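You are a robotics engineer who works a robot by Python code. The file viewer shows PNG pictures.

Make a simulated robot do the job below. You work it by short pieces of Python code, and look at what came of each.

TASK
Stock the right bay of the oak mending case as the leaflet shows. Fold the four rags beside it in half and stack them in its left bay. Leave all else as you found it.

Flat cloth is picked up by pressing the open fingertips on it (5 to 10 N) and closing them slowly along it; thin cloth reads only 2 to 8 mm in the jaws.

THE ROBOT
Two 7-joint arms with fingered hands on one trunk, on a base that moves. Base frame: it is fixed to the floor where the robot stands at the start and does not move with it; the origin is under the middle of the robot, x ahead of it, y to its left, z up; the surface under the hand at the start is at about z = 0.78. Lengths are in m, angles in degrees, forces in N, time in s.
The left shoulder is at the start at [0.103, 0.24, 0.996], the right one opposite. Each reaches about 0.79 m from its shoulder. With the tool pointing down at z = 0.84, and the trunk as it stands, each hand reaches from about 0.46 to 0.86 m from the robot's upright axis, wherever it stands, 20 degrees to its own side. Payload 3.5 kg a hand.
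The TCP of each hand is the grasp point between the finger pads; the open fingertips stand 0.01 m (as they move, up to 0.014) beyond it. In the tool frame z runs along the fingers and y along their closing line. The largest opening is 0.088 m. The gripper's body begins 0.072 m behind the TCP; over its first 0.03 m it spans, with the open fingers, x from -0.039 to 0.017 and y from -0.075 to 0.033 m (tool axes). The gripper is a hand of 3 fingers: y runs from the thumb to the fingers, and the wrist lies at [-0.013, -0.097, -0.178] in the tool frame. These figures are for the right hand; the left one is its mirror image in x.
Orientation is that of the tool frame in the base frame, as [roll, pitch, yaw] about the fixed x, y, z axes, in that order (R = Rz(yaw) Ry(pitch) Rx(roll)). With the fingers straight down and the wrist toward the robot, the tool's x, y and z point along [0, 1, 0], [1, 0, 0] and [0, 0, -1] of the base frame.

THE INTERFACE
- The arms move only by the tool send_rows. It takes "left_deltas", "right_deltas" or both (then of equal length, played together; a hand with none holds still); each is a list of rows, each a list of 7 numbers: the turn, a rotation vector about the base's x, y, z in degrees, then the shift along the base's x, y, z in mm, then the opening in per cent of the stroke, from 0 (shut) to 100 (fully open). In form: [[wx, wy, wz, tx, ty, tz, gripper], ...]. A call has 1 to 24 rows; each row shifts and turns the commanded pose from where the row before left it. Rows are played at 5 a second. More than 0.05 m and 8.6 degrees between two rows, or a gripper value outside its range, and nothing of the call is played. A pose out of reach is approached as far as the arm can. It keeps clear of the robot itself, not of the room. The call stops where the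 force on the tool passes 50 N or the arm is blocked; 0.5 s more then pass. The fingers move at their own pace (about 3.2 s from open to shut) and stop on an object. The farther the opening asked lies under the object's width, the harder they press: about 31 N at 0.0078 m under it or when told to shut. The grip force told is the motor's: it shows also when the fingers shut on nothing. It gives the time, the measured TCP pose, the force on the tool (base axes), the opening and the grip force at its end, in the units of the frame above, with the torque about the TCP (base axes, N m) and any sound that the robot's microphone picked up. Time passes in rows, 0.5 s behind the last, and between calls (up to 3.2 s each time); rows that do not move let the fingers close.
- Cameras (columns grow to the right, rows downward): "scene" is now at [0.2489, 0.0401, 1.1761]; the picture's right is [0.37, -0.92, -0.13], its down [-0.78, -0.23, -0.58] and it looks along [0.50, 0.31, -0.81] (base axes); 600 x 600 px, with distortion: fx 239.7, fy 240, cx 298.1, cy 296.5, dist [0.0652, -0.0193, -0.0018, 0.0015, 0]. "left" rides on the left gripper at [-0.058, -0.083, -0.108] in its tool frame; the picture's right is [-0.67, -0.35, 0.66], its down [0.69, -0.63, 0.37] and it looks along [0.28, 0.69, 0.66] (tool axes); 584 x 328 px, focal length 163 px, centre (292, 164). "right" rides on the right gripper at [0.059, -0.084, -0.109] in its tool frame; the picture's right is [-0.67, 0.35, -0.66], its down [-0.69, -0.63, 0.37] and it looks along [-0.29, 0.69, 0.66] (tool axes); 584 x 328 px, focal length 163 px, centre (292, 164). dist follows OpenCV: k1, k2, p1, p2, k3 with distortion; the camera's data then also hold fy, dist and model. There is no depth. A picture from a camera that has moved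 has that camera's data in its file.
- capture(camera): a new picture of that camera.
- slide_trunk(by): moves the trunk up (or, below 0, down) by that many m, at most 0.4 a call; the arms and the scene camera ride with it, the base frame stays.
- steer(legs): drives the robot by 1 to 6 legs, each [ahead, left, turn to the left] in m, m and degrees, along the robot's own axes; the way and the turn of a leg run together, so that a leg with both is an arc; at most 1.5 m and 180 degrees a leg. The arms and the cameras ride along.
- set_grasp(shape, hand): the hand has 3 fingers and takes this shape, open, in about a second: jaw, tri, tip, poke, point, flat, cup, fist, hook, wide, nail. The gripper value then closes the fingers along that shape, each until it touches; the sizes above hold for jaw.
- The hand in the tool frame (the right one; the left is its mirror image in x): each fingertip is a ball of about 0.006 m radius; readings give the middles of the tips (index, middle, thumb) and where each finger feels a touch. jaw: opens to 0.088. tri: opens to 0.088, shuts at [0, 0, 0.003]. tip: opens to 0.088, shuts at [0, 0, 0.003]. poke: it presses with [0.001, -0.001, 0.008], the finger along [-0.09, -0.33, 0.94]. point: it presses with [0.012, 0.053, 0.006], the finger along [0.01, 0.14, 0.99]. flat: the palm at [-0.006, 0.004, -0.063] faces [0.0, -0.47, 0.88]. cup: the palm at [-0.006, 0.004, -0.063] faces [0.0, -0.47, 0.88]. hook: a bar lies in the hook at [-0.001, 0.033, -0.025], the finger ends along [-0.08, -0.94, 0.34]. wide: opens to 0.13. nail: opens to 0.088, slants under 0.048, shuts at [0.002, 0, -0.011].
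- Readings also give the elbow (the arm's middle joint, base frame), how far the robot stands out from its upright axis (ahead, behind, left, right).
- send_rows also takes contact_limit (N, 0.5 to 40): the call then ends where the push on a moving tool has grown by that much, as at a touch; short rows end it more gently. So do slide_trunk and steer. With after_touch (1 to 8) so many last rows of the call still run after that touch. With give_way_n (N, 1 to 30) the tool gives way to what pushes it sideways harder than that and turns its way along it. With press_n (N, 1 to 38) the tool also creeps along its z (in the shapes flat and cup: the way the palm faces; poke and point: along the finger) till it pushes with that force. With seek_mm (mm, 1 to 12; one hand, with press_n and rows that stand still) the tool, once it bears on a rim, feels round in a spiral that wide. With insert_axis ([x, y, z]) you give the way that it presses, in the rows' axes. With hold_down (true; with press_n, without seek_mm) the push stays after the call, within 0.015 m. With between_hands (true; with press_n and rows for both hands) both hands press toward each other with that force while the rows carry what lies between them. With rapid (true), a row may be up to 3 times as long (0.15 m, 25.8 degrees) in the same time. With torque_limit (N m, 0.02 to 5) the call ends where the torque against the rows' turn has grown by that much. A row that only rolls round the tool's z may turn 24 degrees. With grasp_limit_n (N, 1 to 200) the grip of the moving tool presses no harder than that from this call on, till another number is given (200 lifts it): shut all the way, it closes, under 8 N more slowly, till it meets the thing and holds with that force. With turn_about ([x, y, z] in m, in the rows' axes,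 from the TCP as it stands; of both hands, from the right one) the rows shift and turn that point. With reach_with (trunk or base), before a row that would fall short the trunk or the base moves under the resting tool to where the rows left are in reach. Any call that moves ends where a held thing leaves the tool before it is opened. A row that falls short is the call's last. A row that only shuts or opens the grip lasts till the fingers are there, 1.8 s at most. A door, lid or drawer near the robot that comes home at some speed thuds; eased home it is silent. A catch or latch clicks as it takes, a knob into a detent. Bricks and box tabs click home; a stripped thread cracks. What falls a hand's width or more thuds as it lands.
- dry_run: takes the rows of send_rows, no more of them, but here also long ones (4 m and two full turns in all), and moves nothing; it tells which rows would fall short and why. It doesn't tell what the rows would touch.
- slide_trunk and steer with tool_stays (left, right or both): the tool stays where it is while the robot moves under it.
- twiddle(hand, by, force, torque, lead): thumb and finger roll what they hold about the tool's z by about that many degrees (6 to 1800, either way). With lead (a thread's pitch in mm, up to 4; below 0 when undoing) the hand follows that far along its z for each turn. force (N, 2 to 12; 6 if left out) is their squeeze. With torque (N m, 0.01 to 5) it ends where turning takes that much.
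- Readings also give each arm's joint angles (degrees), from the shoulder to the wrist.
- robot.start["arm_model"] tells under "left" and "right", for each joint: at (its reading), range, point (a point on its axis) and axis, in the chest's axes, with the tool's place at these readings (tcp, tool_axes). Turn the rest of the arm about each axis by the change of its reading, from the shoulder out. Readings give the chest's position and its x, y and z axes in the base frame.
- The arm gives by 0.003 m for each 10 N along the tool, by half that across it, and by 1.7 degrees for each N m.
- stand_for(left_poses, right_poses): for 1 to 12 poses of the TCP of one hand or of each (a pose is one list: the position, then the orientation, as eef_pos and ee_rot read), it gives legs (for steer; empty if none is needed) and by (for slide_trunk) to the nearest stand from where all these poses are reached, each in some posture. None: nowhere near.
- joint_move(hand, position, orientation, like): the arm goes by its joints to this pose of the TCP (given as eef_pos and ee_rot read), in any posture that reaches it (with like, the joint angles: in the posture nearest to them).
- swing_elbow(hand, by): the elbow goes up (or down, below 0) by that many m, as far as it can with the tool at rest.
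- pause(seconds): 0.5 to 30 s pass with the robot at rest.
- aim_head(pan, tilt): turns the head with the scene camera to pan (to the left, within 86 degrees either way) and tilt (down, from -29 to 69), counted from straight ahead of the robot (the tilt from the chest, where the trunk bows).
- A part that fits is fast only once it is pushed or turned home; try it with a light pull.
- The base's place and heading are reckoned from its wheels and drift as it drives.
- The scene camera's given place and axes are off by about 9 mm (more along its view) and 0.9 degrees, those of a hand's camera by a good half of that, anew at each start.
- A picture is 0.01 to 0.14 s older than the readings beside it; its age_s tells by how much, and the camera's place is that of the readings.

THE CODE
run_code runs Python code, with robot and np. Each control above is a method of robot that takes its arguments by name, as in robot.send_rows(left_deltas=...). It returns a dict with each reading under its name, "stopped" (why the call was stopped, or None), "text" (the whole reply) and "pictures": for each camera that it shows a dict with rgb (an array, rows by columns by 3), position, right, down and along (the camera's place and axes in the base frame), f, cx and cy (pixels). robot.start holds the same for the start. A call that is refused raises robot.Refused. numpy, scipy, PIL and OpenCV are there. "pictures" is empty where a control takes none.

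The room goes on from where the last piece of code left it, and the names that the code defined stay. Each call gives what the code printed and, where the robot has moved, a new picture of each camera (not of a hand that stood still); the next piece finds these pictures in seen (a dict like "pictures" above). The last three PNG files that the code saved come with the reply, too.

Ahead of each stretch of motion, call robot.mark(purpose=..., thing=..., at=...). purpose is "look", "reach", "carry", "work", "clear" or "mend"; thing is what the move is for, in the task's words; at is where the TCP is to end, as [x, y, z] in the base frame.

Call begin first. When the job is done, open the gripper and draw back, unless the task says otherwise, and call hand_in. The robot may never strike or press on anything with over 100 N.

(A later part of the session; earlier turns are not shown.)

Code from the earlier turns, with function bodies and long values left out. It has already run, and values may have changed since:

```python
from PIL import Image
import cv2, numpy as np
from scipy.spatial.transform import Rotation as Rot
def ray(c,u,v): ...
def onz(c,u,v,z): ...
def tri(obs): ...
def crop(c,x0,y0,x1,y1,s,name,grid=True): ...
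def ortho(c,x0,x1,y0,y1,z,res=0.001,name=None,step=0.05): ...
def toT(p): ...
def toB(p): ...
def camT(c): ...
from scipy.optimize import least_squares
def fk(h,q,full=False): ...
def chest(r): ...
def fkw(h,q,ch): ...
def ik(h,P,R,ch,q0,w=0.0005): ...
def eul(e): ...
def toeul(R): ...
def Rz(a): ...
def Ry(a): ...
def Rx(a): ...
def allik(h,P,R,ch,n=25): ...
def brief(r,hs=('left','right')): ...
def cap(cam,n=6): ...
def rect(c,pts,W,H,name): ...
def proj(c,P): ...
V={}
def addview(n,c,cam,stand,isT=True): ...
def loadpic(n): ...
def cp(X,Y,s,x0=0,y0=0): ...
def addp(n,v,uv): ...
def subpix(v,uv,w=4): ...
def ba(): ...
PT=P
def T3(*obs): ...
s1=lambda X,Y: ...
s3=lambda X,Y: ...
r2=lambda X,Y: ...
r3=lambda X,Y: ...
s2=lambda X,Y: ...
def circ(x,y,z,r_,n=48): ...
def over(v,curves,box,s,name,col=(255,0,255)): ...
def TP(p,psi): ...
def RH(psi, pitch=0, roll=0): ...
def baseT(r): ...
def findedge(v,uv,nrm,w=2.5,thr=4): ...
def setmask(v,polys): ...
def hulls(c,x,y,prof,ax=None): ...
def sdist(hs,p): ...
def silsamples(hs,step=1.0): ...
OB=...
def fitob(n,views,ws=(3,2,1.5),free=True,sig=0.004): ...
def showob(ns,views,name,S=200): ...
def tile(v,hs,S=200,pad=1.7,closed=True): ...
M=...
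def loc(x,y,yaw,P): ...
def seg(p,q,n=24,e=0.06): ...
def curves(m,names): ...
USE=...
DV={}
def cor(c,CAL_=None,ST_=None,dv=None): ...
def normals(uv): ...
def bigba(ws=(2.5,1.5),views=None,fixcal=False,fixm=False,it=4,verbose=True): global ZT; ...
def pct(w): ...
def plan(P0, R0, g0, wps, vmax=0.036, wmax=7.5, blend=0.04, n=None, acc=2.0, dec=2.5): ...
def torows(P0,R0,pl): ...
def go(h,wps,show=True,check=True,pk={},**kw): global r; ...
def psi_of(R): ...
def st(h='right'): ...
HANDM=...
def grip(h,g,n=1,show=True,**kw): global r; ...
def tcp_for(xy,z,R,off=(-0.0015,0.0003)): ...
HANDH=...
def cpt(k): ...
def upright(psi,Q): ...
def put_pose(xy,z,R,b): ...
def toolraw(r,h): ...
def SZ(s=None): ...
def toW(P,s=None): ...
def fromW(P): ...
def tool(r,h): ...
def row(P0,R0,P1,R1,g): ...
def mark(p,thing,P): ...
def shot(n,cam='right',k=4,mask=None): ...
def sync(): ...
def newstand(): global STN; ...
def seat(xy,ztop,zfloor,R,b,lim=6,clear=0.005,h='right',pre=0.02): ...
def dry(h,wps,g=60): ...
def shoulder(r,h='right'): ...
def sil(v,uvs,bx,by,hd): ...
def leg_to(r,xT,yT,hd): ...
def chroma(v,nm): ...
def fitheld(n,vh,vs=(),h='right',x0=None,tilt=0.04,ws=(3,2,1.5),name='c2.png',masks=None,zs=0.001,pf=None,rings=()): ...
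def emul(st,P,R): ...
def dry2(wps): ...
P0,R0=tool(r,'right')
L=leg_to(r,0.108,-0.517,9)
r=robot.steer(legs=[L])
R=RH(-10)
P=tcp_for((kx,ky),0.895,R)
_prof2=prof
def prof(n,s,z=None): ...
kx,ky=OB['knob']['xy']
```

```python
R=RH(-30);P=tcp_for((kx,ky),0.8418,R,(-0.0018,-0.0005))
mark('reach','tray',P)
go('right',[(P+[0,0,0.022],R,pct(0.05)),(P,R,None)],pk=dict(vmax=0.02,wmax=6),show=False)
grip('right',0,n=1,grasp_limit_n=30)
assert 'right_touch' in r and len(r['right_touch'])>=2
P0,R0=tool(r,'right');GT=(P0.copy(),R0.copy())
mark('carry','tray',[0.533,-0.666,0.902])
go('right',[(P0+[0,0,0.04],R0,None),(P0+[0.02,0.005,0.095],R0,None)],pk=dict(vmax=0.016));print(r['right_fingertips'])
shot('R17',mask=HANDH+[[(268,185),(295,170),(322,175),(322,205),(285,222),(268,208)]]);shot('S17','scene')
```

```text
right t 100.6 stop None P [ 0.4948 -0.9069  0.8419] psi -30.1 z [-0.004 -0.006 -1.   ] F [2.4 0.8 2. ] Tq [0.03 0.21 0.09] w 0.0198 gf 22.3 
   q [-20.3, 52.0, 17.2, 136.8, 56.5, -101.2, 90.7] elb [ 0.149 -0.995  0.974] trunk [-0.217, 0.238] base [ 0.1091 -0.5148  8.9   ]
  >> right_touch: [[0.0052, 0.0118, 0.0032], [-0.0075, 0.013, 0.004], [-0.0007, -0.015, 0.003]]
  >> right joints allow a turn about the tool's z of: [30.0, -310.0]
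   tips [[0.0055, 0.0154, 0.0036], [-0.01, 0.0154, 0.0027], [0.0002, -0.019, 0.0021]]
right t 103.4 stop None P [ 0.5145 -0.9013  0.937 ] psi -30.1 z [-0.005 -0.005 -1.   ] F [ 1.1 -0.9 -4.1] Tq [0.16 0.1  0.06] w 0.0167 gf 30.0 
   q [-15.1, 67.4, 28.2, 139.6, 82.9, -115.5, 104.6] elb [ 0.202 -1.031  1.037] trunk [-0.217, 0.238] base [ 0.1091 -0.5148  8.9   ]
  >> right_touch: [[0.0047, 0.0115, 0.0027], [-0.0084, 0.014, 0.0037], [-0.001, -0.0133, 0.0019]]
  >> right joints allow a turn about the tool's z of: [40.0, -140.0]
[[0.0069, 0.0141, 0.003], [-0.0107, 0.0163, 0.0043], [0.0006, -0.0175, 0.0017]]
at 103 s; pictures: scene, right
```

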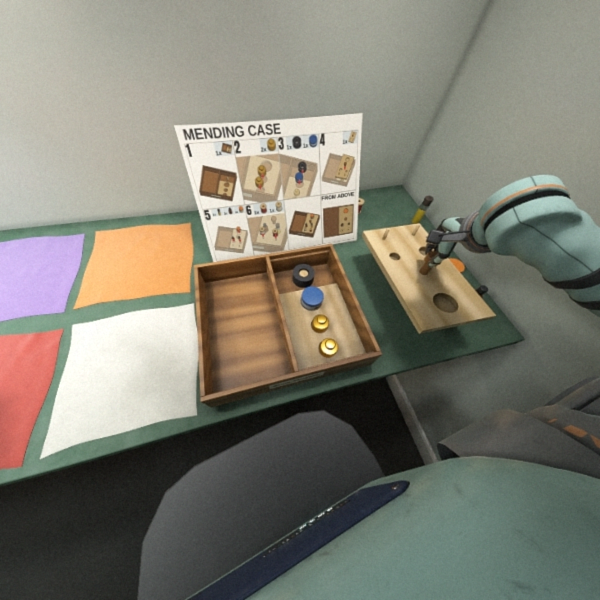

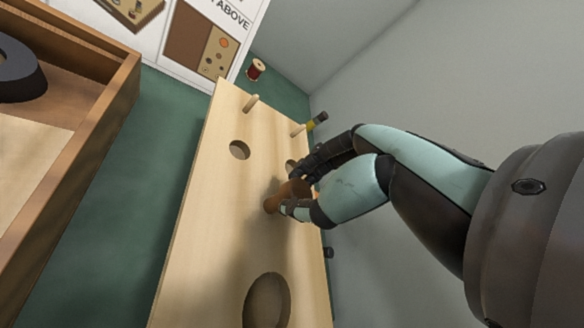

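```python
def traycurves(names):
    m=dict(M);m.update(tx=0,ty=0,tyaw=0,tz=0);return curves(m,['t'+n for n in names])
def fittray(use,P,R,ws=(5,3,2,1.2),name='c2.png',boxes=None):
    x=np.zeros(6);cs={v:cor(v) for v in use};CU={v:traycurves(use[v]) for v in use}
    T=lambda x,A:A@(Rot.from_rotvec(x[3:]).as_matrix()@R).T+P+x[:3]
    for w in ws:
        E=[]
        for v in use:
            for n,A in CU[v].items():
                u=proj(cs[v],T(x,A));nn=normals(u);p,ok=findedge(v,u,nn,w)
                if ok.sum()>2: E.append((v,A[ok],p[ok],nn[ok]))
        f=lambda x:np.concatenate([((proj(cs[v],T(x,A))-p)*nn).sum(1)/(0.25*w) for v,A,p,nn in E]+[x[:3]/0.01,x[3:]/0.1])
        s=least_squares(f,x,loss='cauchy',x_scale=1e-3);x=s.x
    Rn=Rot.from_rotvec(x[3:]).as_matrix()@R;Pn=P+x[:3]
    print('tray top centre',Pn,'rpy',toeul(Rn),'res',np.median(np.abs(s.fun))*.25*w,len(s.fun))
    Image.fromarray(np.hstack([tile(v,[proj(cs[v],T(x,A)) for A in CU[v].values()],600,1.15,False) for v in use])).save(name)
    return Pn,Rn
P0,R0=GT;Rt0=Rz(np.degrees(M['tyaw']));Pt0=np.array([M['tx'],M['ty'],M['tz']])
TH_R=R0.T@Rt0;TH_P=R0.T@(Pt0-P0)
P1,R1=tool(r,'right')
Pt,Rt=fittray({'R17':['j','t','L','R','B'],'S17':['j','t','L','F','B']},P1+R1@TH_P,R1@TH_R)
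print('expected',P1+R1@TH_P,toeul(R1@TH_R))
```

```text
tray top centre [ 0.5224 -0.9043  0.8916] rpy [ 0.6144  3.49   -1.3748] res 0.10394464680588796 219
expected [ 0.5255 -0.9022  0.8931] [0.0502 0.0865 0.0617]
at 103 s; pictures: c2.png
```

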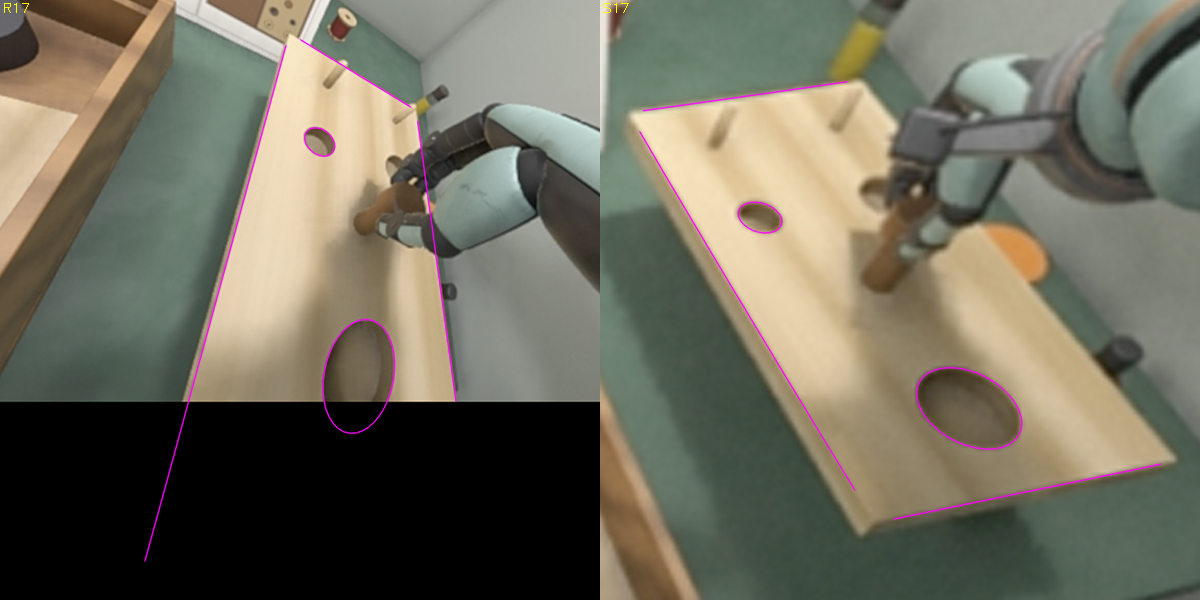

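```python
TH_R=R1.T@Rt;TH_P=R1.T@(Pt-P1)
def hand_for(Pt,Rt):
    R=Rt@TH_R.T;return np.array(Pt)-R@TH_P,R,None
cy_=np.degrees(M['cyaw'])
wps=[hand_for([0.545,-0.885,0.898],Rz(30)),hand_for([0.555,-0.81,0.898],Rz(90)),hand_for([0.535,-0.715,0.896],Rz(145)),hand_for([M['cx'],M['cy'],0.886],Rz(180+cy_))]
print(len(plan(P1,R1,0,[(a,b_,0) for a,b_,_ in wps],wmax=8.45,acc=1.5,dec=1.8)))
go('right',wps,pk=dict(wmax=8.45,acc=1.5,dec=1.8));print(r['right_fingertips'])
shot('R18',mask=HANDH+[[(268,185),(295,170),(322,175),(322,205),(285,222),(268,208)]]);shot('S18','scene')
```

```text
23
right t 108.6 stop None P [ 0.5312 -0.669   0.9301] psi 151.0 z [-0.058  0.01  -0.998] F [-0.3 -0.6 -4. ] Tq [-0.02 -0.1  -0.04] w 0.017 gf 30.3 
   q [53.5, 58.3, -35.0, 102.1, 163.8, -133.3, -36.8] elb [ 0.441 -0.92   1.047] trunk [-0.217, 0.238] base [ 0.1091 -0.5148  8.9   ]
  >> right_touch: [[0.0061, 0.0081, 0.0019], [-0.0081, 0.0115, 0.0033], [0.003, -0.0151, 0.0021]]
  >> right joints allow a turn about the tool's z of: [170.0, 0.0]
[[0.0075, 0.0104, 0.0023], [-0.0087, 0.0149, 0.0028], [0.0037, -0.018, 0.0029]]
at 109 s; pictures: scene, right
```

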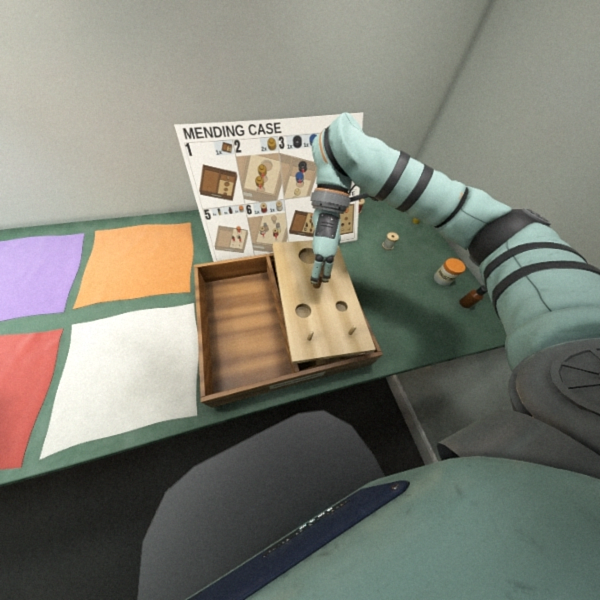

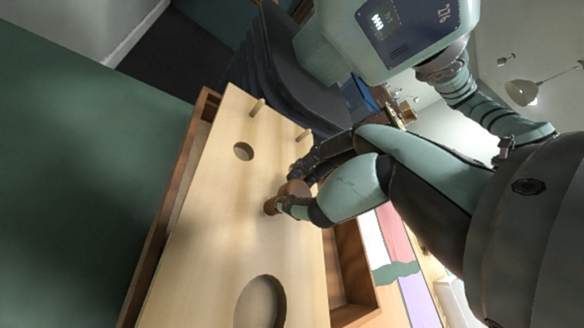

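```python
P1,R1=tool(r,'right')
Pt,Rt=fittray({'R18':['j','t','L','R','B'],'S18':['t','b','L','R','B','F']},P1+R1@TH_P,R1@TH_R,ws=(7,5,3,2,1.2))
print('expected',P1+R1@TH_P,toeul(R1@TH_R))
over('R18',list(curves(M,['Ro','Ri','Fo','Fi','Bo','Bi']).values()),(100,60,420,328),4,'c1.png');
crop(V['R18'],255,150,345,235,10,'c3.png')
```

```text
tray top centre [ 0.5227 -0.6628  0.8854] rpy [ -2.1645  -0.2946 175.2081] res 0.17323911271517256 217
expected [ 0.5203 -0.6659  0.8853] [  0.3446  -0.1247 179.7971]
at 109 s; pictures: c2.png, c1.png, c3.png
```

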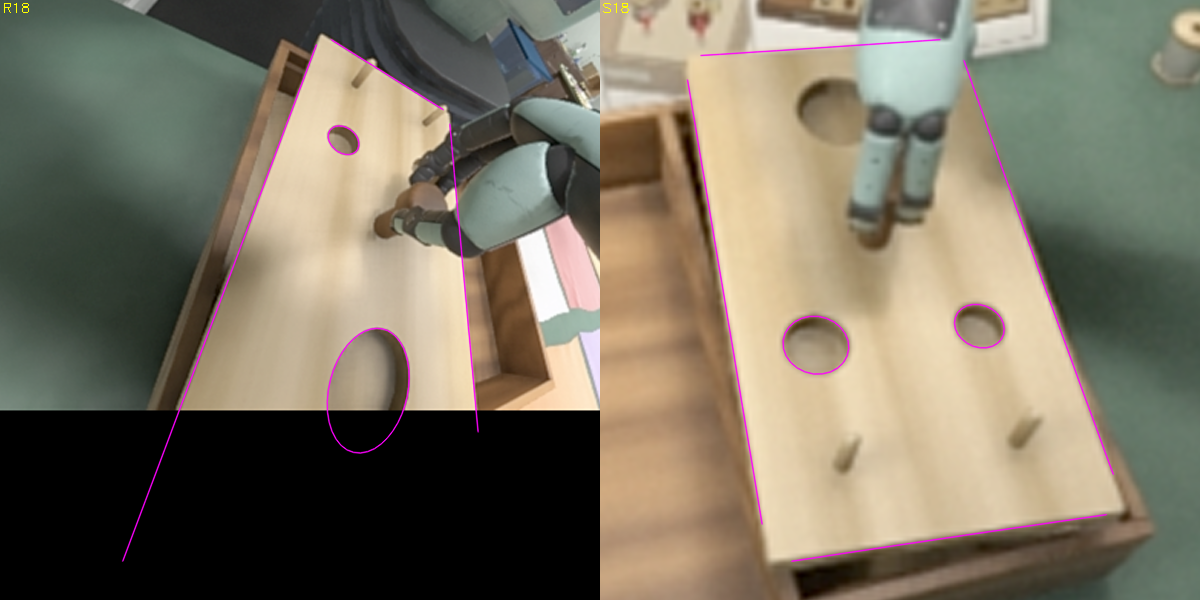

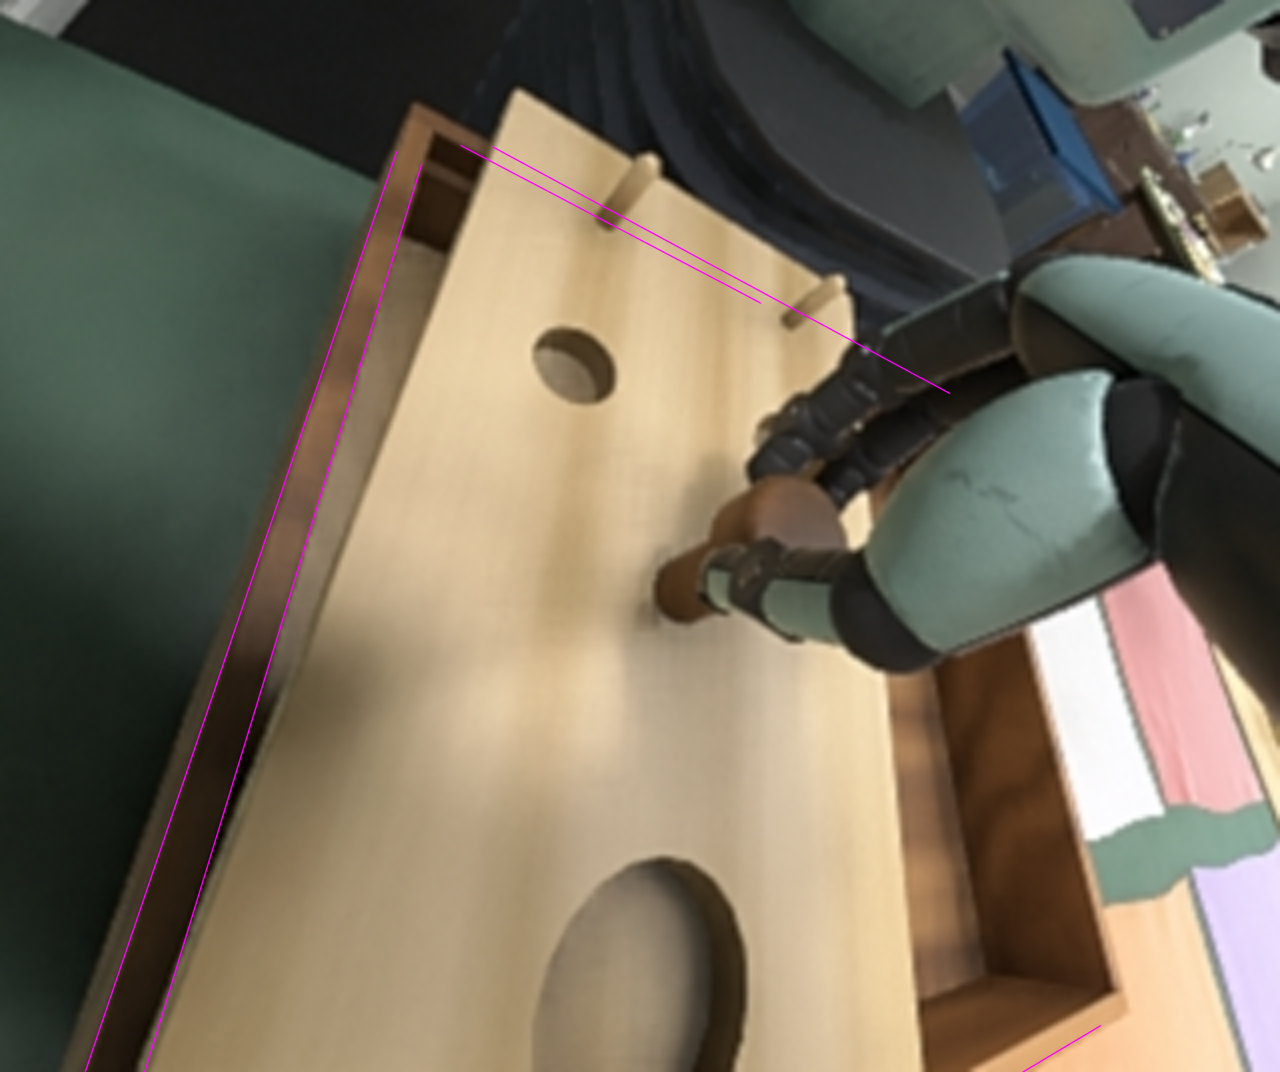

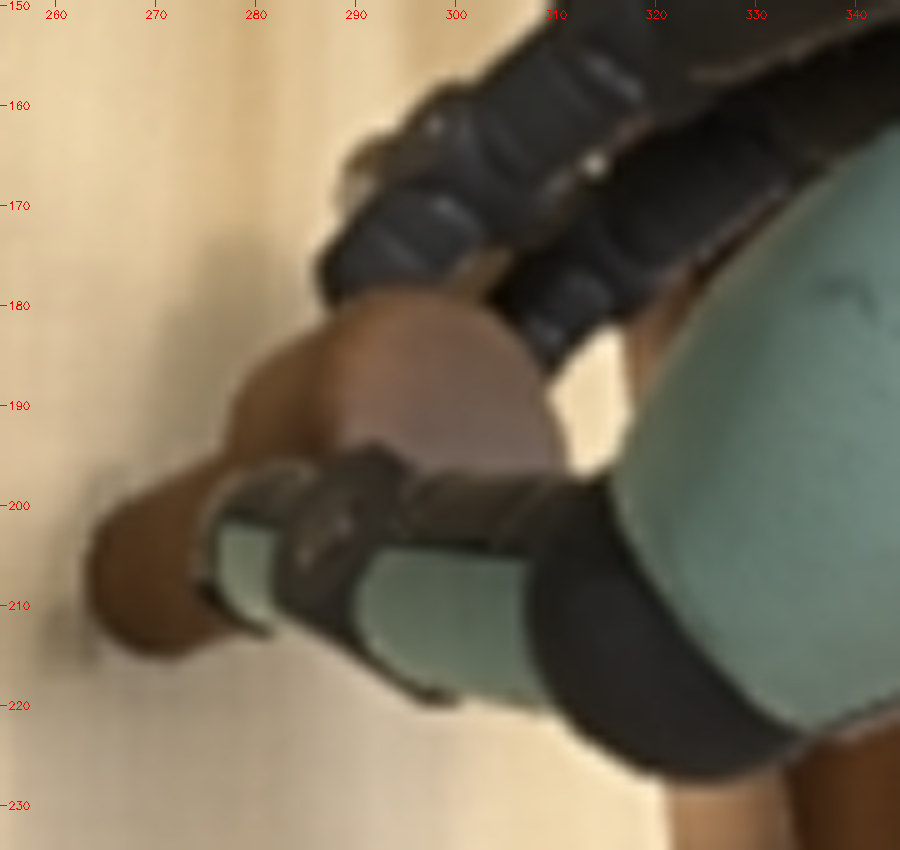

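```python
def fitview(v,feats,pts=(),ws=(4,3,2,1.2),sig=(0.004,0.0015),sel=None):
    d=DV.get(v,np.zeros(6)).copy();CU=curves(M,feats)
    for w in ws:
        c=cor(v,dv=d);E=[]
        for n,A in CU.items():
            u=proj(c,A);nn=normals(u);p,ok=findedge(v,u,nn,w)
            if sel is not None: ok&=sel(n,u,A)
            if ok.sum()>2: E.append((A[ok],p[ok],nn[ok]))
        def f(d):
            c=cor(v,dv=d);return np.concatenate([((proj(c,A)-p)*nn).sum(1)/(0.3*w) for A,p,nn in E]+[(proj(c,P)[0]-uv)/0.4 for P,uv in pts]+[d[:3]/sig[0],d[3:]/sig[1]])
        s=least_squares(f,d,loss='cauchy',x_scale=1e-3);d=s.x
    DV[v]=d;print(v,'dv',np.degrees(d[:3]),d[3:]*1000,'res',np.median(np.abs(s.fun))*.3*w)
CP=lambda *p:loc(M['cx'],M['cy'],M['cyaw'],[p])[0]
a_,b_,t_,z_=M['a'],M['b'],M['t'],M['zc']
pts=[(CP(-a_-t_,-b_-t_,z_),cp(416,102,4,100,60)),(CP(-a_,-b_,z_),cp(434,128,4,100,60)),(PT['cBL'],cp(1130,1012,4,100,60))]
print([proj(cor('R18'),P)[0]-uv for P,uv in pts])
fitview('R18',['Ro','Ri'],pts[:2])
print([proj(cor('R18'),P)[0]-uv for P,uv in pts])
over('R18',list(curves(M,['Ro','Ri','Fo','Fi','Bo','Bi']).values()),(100,60,420,328),4,'c1.png');
P_,R_=fittray({'R18':['j','t','L','R','B'],'S18':['t','b','L','R','B','F']},Pt,Rt,ws=(3,2,1.2))
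fittray({'S18':['t','b','L','R','B','F']},Pt,Rt,ws=(2,1.2),name='c3.png');fittray({'R18':['j','t','L','R','B']},Pt,Rt,ws=(3,2,1.2),name='c3.png')
over('S18',list(curves(M,['Ro','Ri','Fo','Fi','Bo','Bi','Li']).values()),(180,220,400,420),5,'c3.png');
TH_R=R1.T@R_;TH_P=R1.T@(P_-P1)
for z in(0.877,0.856):
    h_=hand_for([M['cx'],M['cy'],z],Rz(180+cy_));print(h_[0],psi_of(h_[1]),dry('right',[h_[:2]],0))
```

```text
[array([-0.8764,  0.3543]), array([-0.6147,  0.475 ]), array([-1.2784, -0.2339])]
R18 dv [-0.0148 -0.0734  0.1226] [ 0.2408 -0.1292 -0.6166] res 0.17026301194948576
[array([-0.1103, -0.0426]), array([0.1314, 0.0831]), array([-0.8772,  0.0447])]
tray top centre [ 0.5229 -0.6631  0.8847] rpy [ -2.1894  -0.19   175.2746] res 0.1603185929484296 217
tray top centre [ 0.5222 -0.6623  0.8862] rpy [ -1.5553  -0.4341 175.1586] res 0.1724009818096634 127
tray top centre [ 0.5229 -0.6632  0.8846] rpy [ -2.3378  -0.2811 175.3848] res 0.1593304712589454 95
[ 0.5292 -0.6691  0.9226] 155.47560456657635 every row is in reach
[ 0.5292 -0.6691  0.9016] 155.47560456657635 every row is in reach
at 109 s; pictures: scene, c1.png, c2.png, c3.png
```

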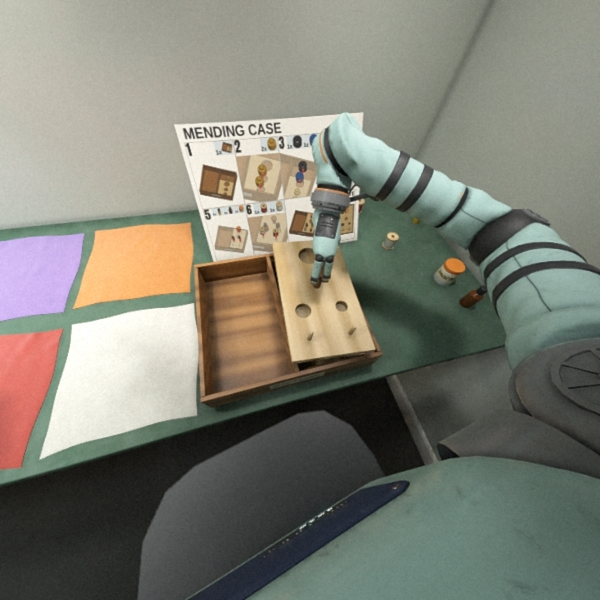

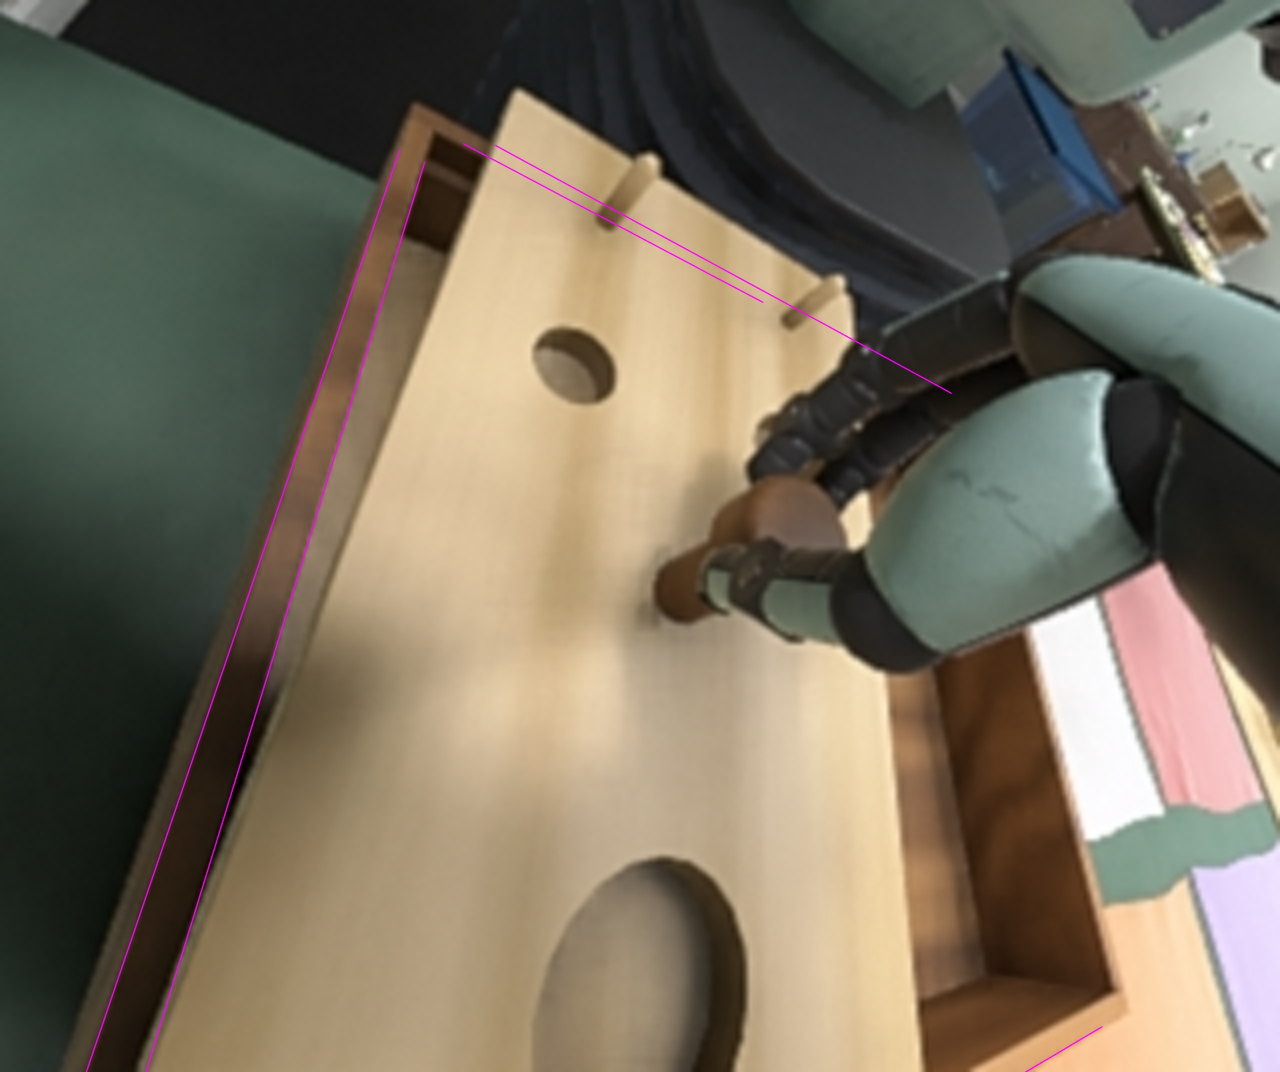

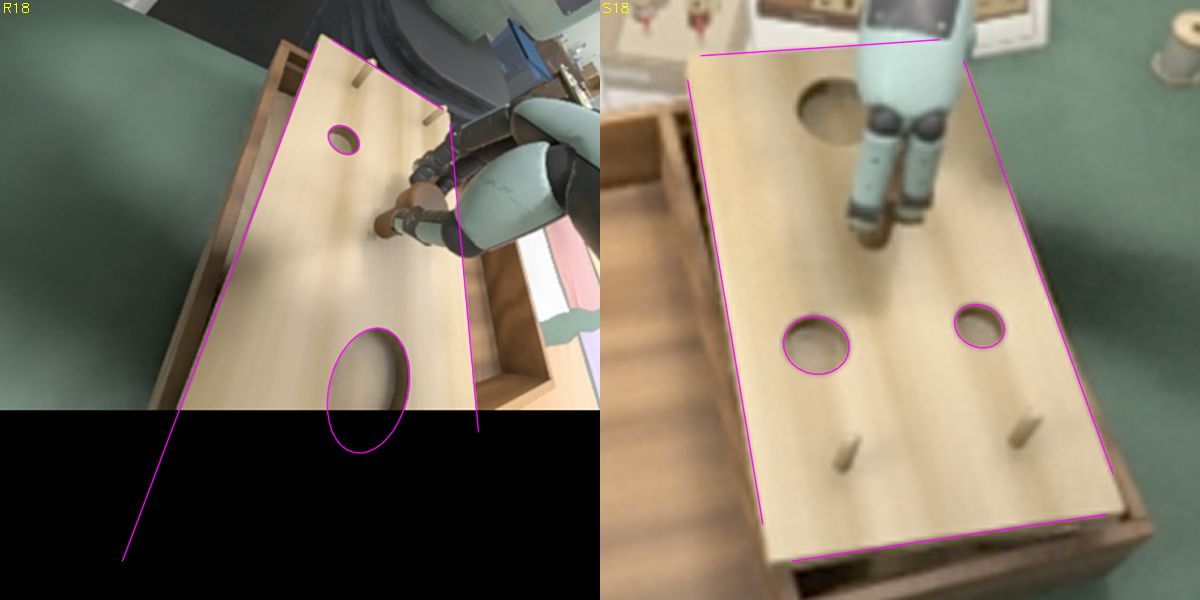

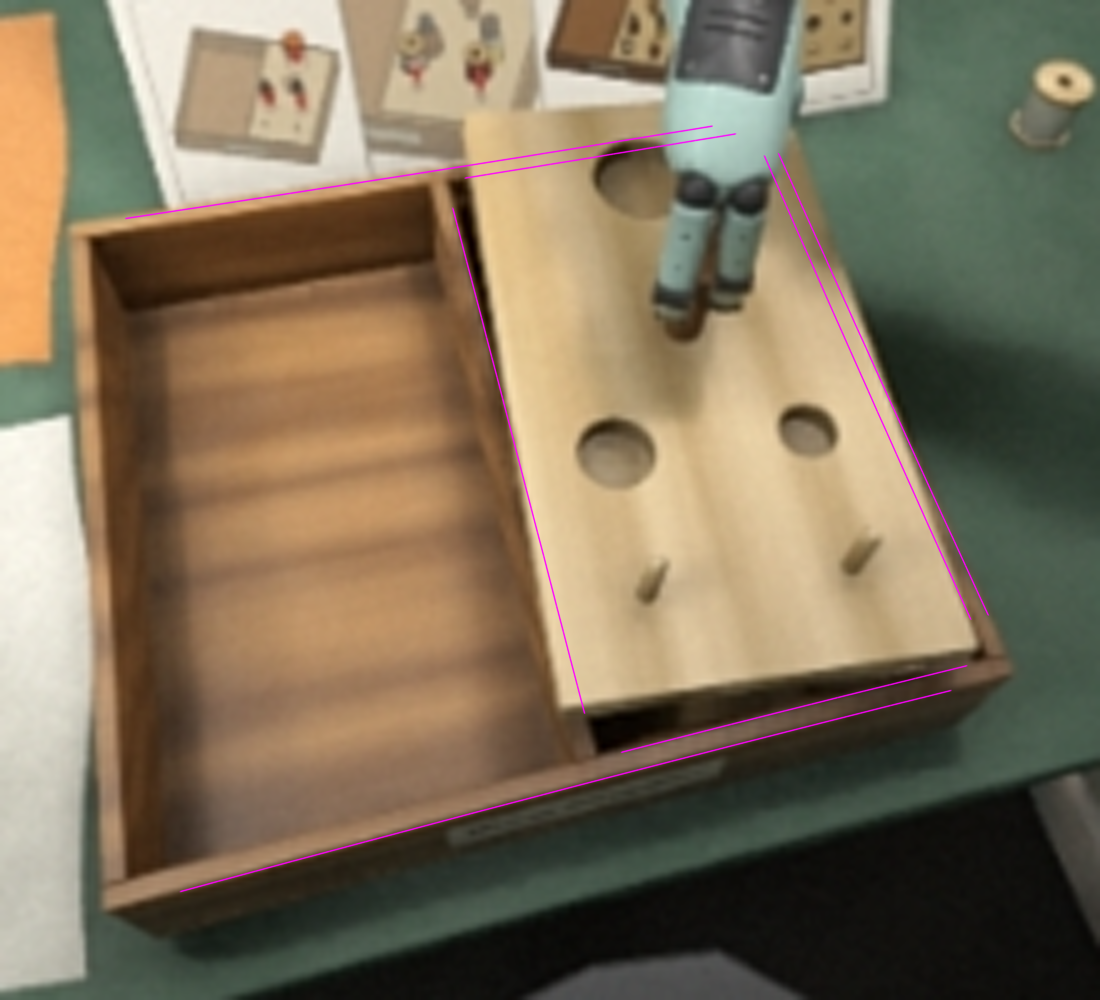

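```python
go('right',[hand_for([M['cx'],M['cy'],0.875],Rz(180+cy_))],pk=dict(wmax=2.0));print(r['right_fingertips'])
shot('R19',mask=HANDH+[[(268,185),(295,170),(322,175),(322,205),(285,222),(268,208)]]);shot('S19','scene')
DV['R19']=DV['R18']*0.7
P1,R1=tool(r,'right')
P_,R_=fittray({'R19':['j','t','L','R','B'],'S19':['t','b','L','R','B','F']},P1+R1@TH_P,R1@TH_R,ws=(4,3,2,1.2))
print('aim',M['cx'],M['cy'],180+cy_)
over('R19',list(curves(M,['Ro','Ri','Fo','Fi','Bo','Bi']).values()),(100,60,420,328),4,'c1.png');
```

```text
right t 109.3 stop stopped in row 2 (right hand): the held thing left the tool; the commanded pose is now the measured one P [ 0.5304 -0.6688  0.9275] psi 152.3 z [-0.061  0.    -0.998] F [-0.  -0.1  2.3] Tq [-0.07 -0.04  0.02] w 0.0037 gf 0.1 
   q [54.1, 58.1, -36.1, 101.8, 164.3, -134.2, -37.1] elb [ 0.443 -0.918  1.048] trunk [-0.216, 0.238] base [ 0.1091 -0.5148  8.9   ]
  >> right_touch: [-, [-0.0136, 0.0026, 0.0091], -]
  >> right joints allow a turn about the tool's z of: [170.0, 0.0]
  >> stopped in row 2 (right hand): the held thing left the tool; the commanded pose is now the measured one
[[0.0037, 0.0077, 0.0028], [-0.009, 0.0036, 0.0017], [0.0013, -0.0036, 0.002]]
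tray top centre [ 0.527  -0.6589  0.8829] rpy [ -2.0373  -2.1914 175.3307] res 0.43603630495931994 110
aim 0.5206656646114382 -0.6656242042175744 179.79116661417453
at 109 s; pictures: scene, right, c2.png, c1.png
```

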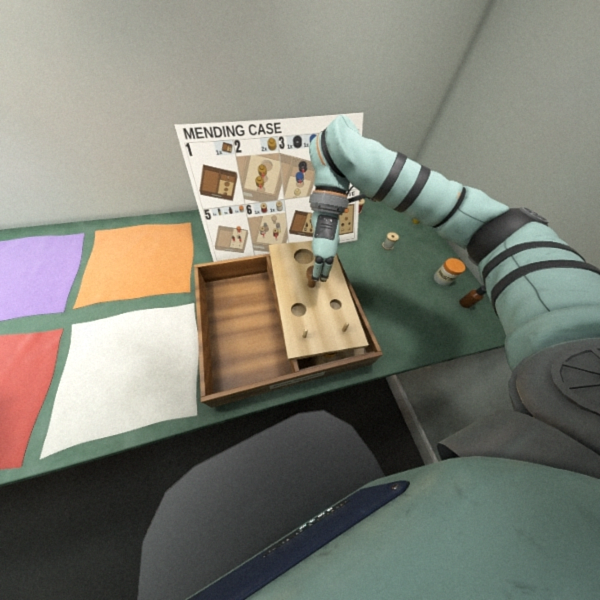

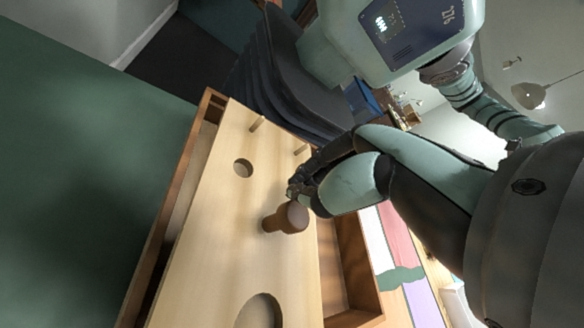

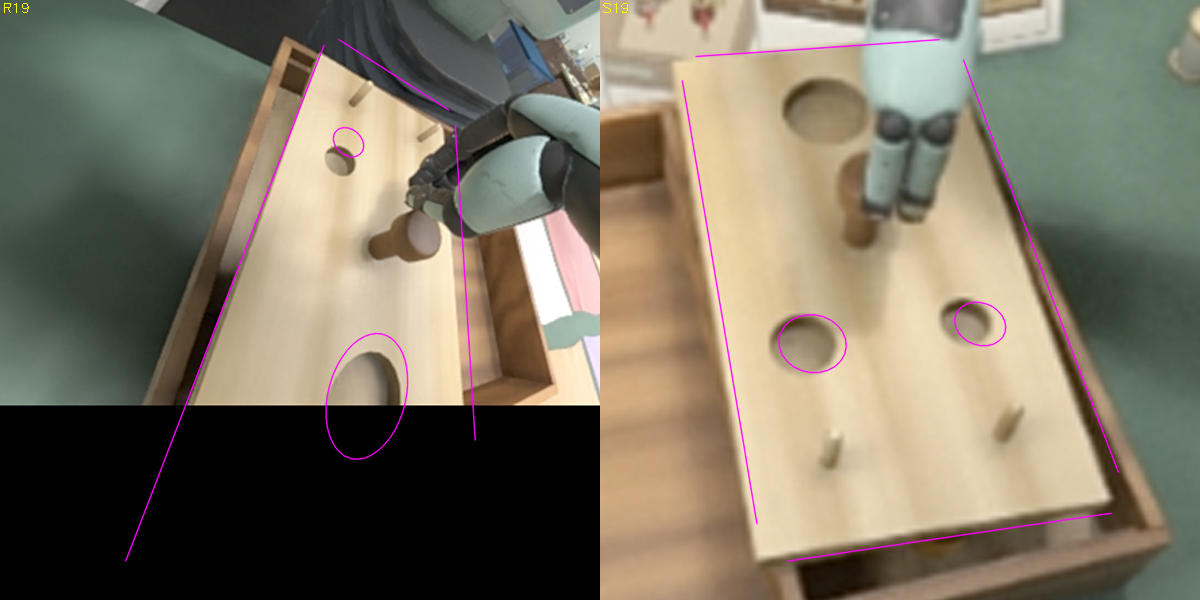

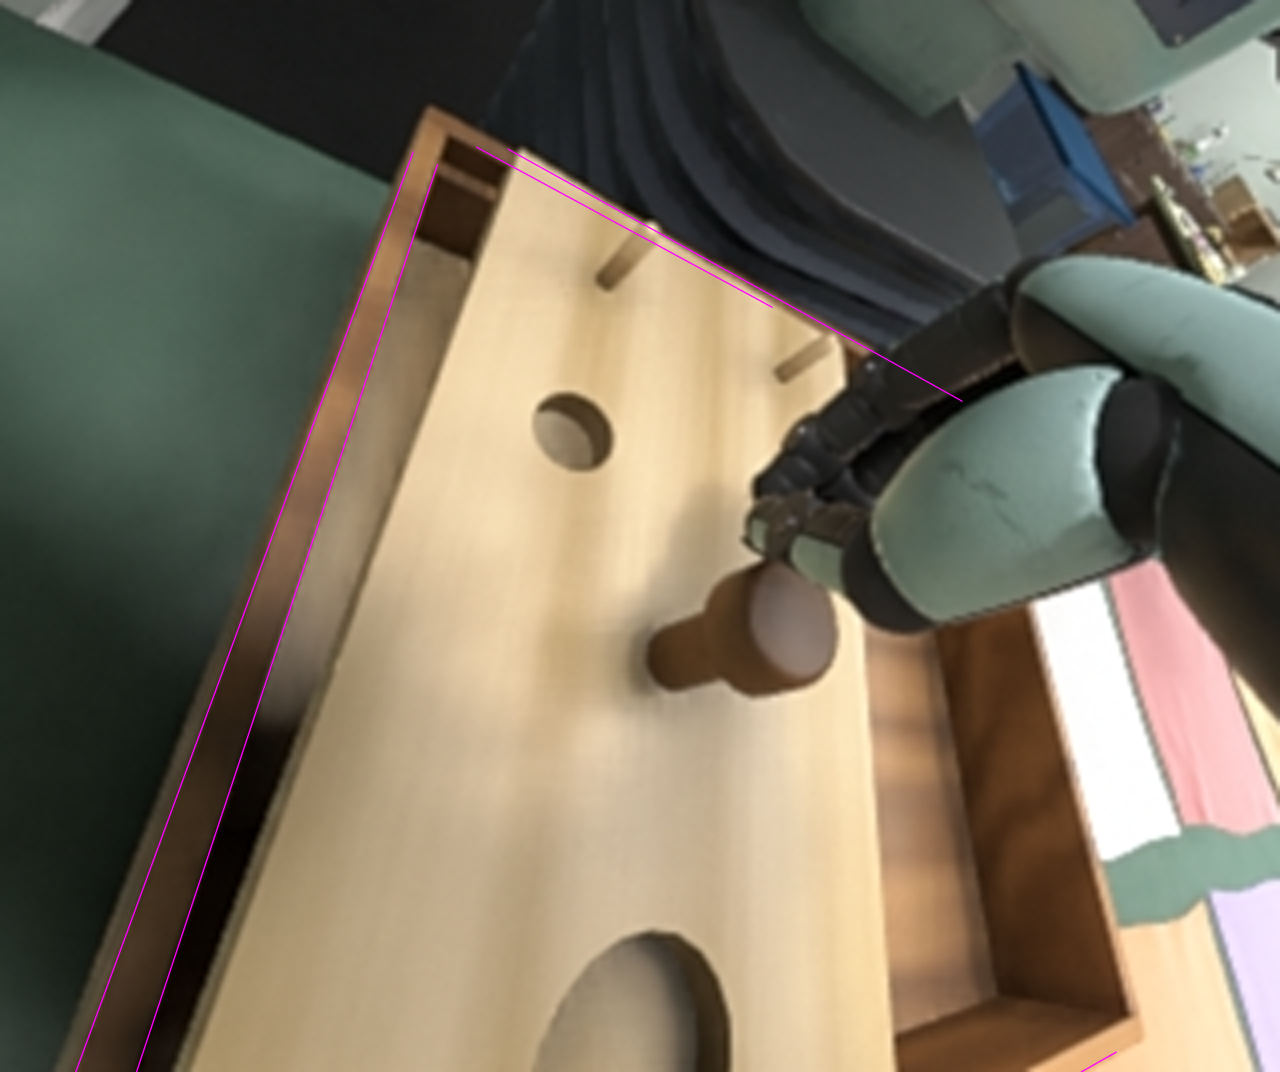

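```python
r=robot.pause(seconds=0.5);st()
HANDC=[[(284,178),(310,148),(355,121),(420,121),(584,130),(584,328),(460,328),(440,270),(385,210),(335,222),(310,215),(310,232),(285,237),(259,232),(259,218),(284,203)]]
shot('R20',mask=HANDC);shot('S20','scene');DV['R20']=DV['R18']*0.7
cR,cS=cor('R20'),cor('S20')
ht=T3(('R20',cp(573,432,4,100,60)),('S20',(335.3,304.5)));hj=onz(cS,303,257,0.87);hb=onz(cS,298.3,310,0.87);print(ht,hj,hb)
crop(V['S20'],250,220,400,390,6,'c1.png')
mid=(ht[0]+hb)/2;yaw=np.degrees(np.arctan2(*(mid-hj)[1::-1]));print(yaw)
Pc=mid-Rz(yaw)@[M['hs'],0,0];Pc[2]=0.869
P_,R_=fittray({'R20':['j','t','L','R','B'],'S20':['j','t','b','L','R','B','F']},Pc,Rz(yaw),ws=(6,4,3,2,1.2))
```

```text
right t 109.8 stop None P [ 0.53   -0.6687  0.9278] psi 152.3 z [-0.061  0.    -0.998] F [-0.9 -0.9  2. ] Tq [-0.03 -0.02  0.01] w 0.0 gf 13.5 
   q [54.1, 58.0, -36.2, 101.7, 164.3, -134.2, -37.0] elb [ 0.443 -0.918  1.048] trunk [-0.216, 0.238] base [ 0.1091 -0.5148  8.8   ]
  >> right_touch: [-, [-0.0112, 0.001, 0.0087], -]
(array([ 0.4876, -0.694 ,  0.8685]), np.float64(0.2)) [ 0.6274 -0.6622  0.87  ] [ 0.4919 -0.6141  0.87  ]
176.6106953801825
tray top centre [ 0.5362 -0.6571  0.8699] rpy [ -0.1359  -0.3108 175.9303] res 0.14802167517533849 256
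at 110 s; pictures: scene, right, c1.png, c2.png
```

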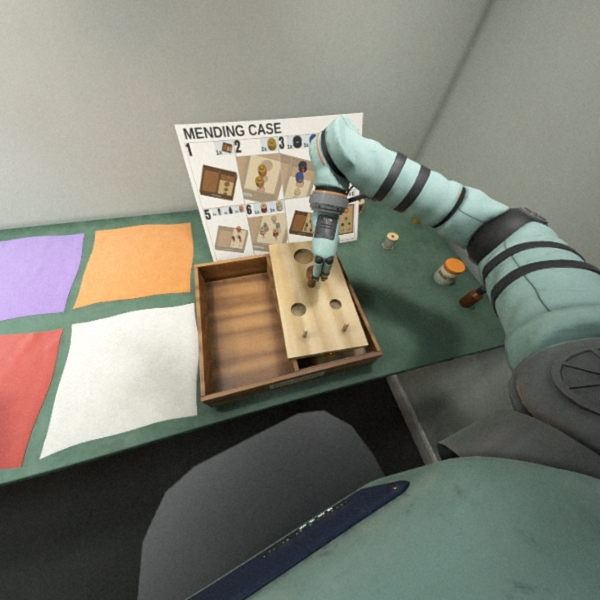

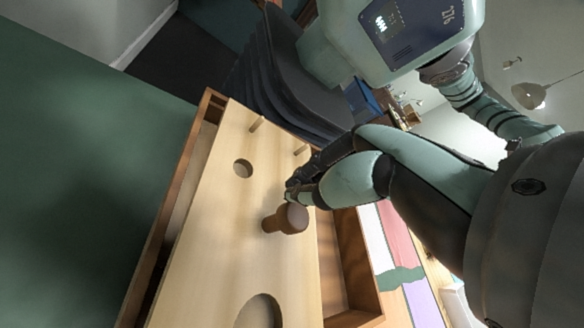

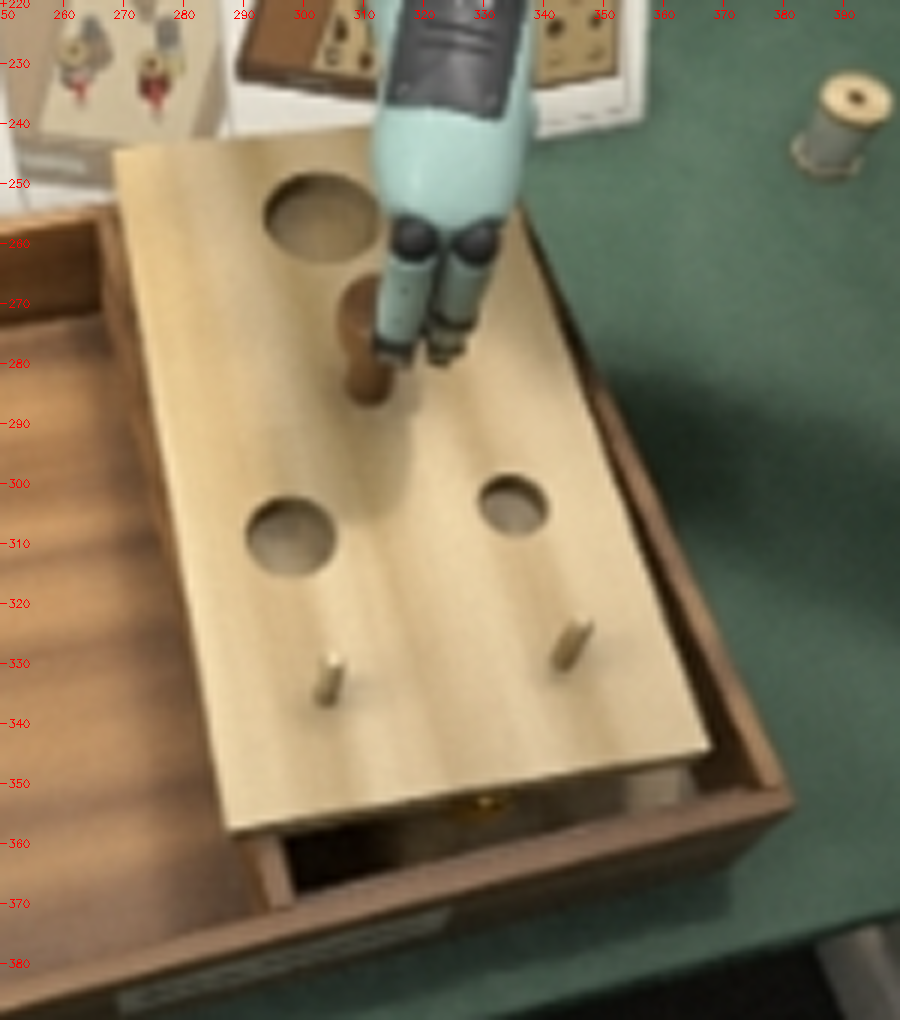

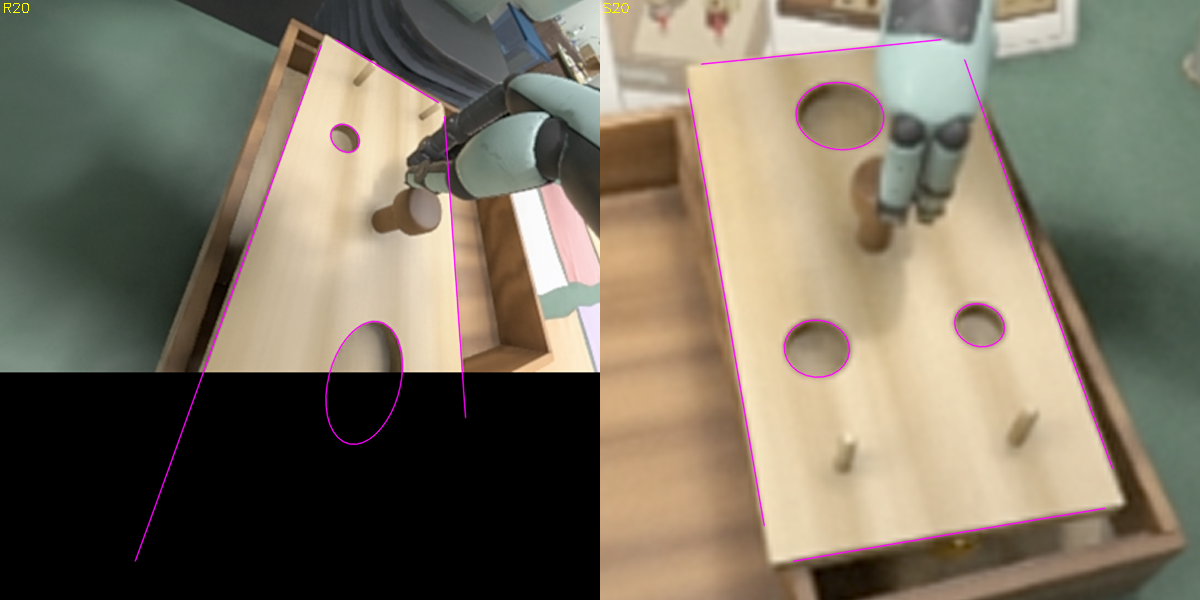

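```python
Pt,Rt=P_.copy(),Rz(toeul(R_)[2])
kl=Rz(-np.degrees(M['tyaw']))@(np.r_[OB['knob']['xy'],0]-[M['tx'],M['ty'],0]);print(kl)
K=Pt+Rt@kl;print(K)
P0,R0=tool(r,'right');R=RH(140);P=tcp_for(K[:2],Pt[2]+0.0435,R,(-0.0008,-0.0008))
mark('mend','tray',P)
go('right',[(P0+[0,0,0.014],R0,pct(0.006)),(P+[0,0,0.032],R,pct(0.048))],pk=dict(n=8),show=False)
grip('right',pct(0.048),show=False);st()
shot('R21',mask=HANDM);DV['R21']=DV['R18']*0.7
P_,R_=fittray({'R21':['j','t','L','B']},Pt,Rt,ws=(3,2,1.2))
OB['k2']=dict(xy=list(K[:2]),s=OB['knob']['s'])
Image.fromarray(tile('R21',hulls(cor('R21'),K[0],K[1],prof('knob',OB['knob']['s'],Pt[2])),500,2.5)).save('c1.png');print(r['right_fingertips'])
```

```text
[-0.0124  0.0001  0.    ]
[ 0.5486 -0.658   0.8699]
right t 112.6 stop None P [ 0.548  -0.6587  0.9453] psi 140.1 z [-0.  0. -1.] F [-0.3 -0.6  0.5] Tq [-0.01 -0.17  0.07] w 0.0474 gf 0.1 
   q [59.8, 64.7, -42.3, 103.3, 155.3, -114.7, -42.1] elb [ 0.444 -0.932  1.086] trunk [-0.216, 0.238] base [ 0.1091 -0.5148  8.9   ]
  >> right joints allow a turn about the tool's z of: [160.0, -20.0]
tray top centre [ 0.5397 -0.657   0.8693] rpy [ -0.2562  -0.3292 175.9031] res 0.13951551248919655 101
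[[0.0058, 0.0304, 0.0022], [-0.0085, 0.0302, 0.0025], [0.0003, -0.0303, 0.0026]]
at 113 s; pictures: scene, right, c2.png, c1.png
```

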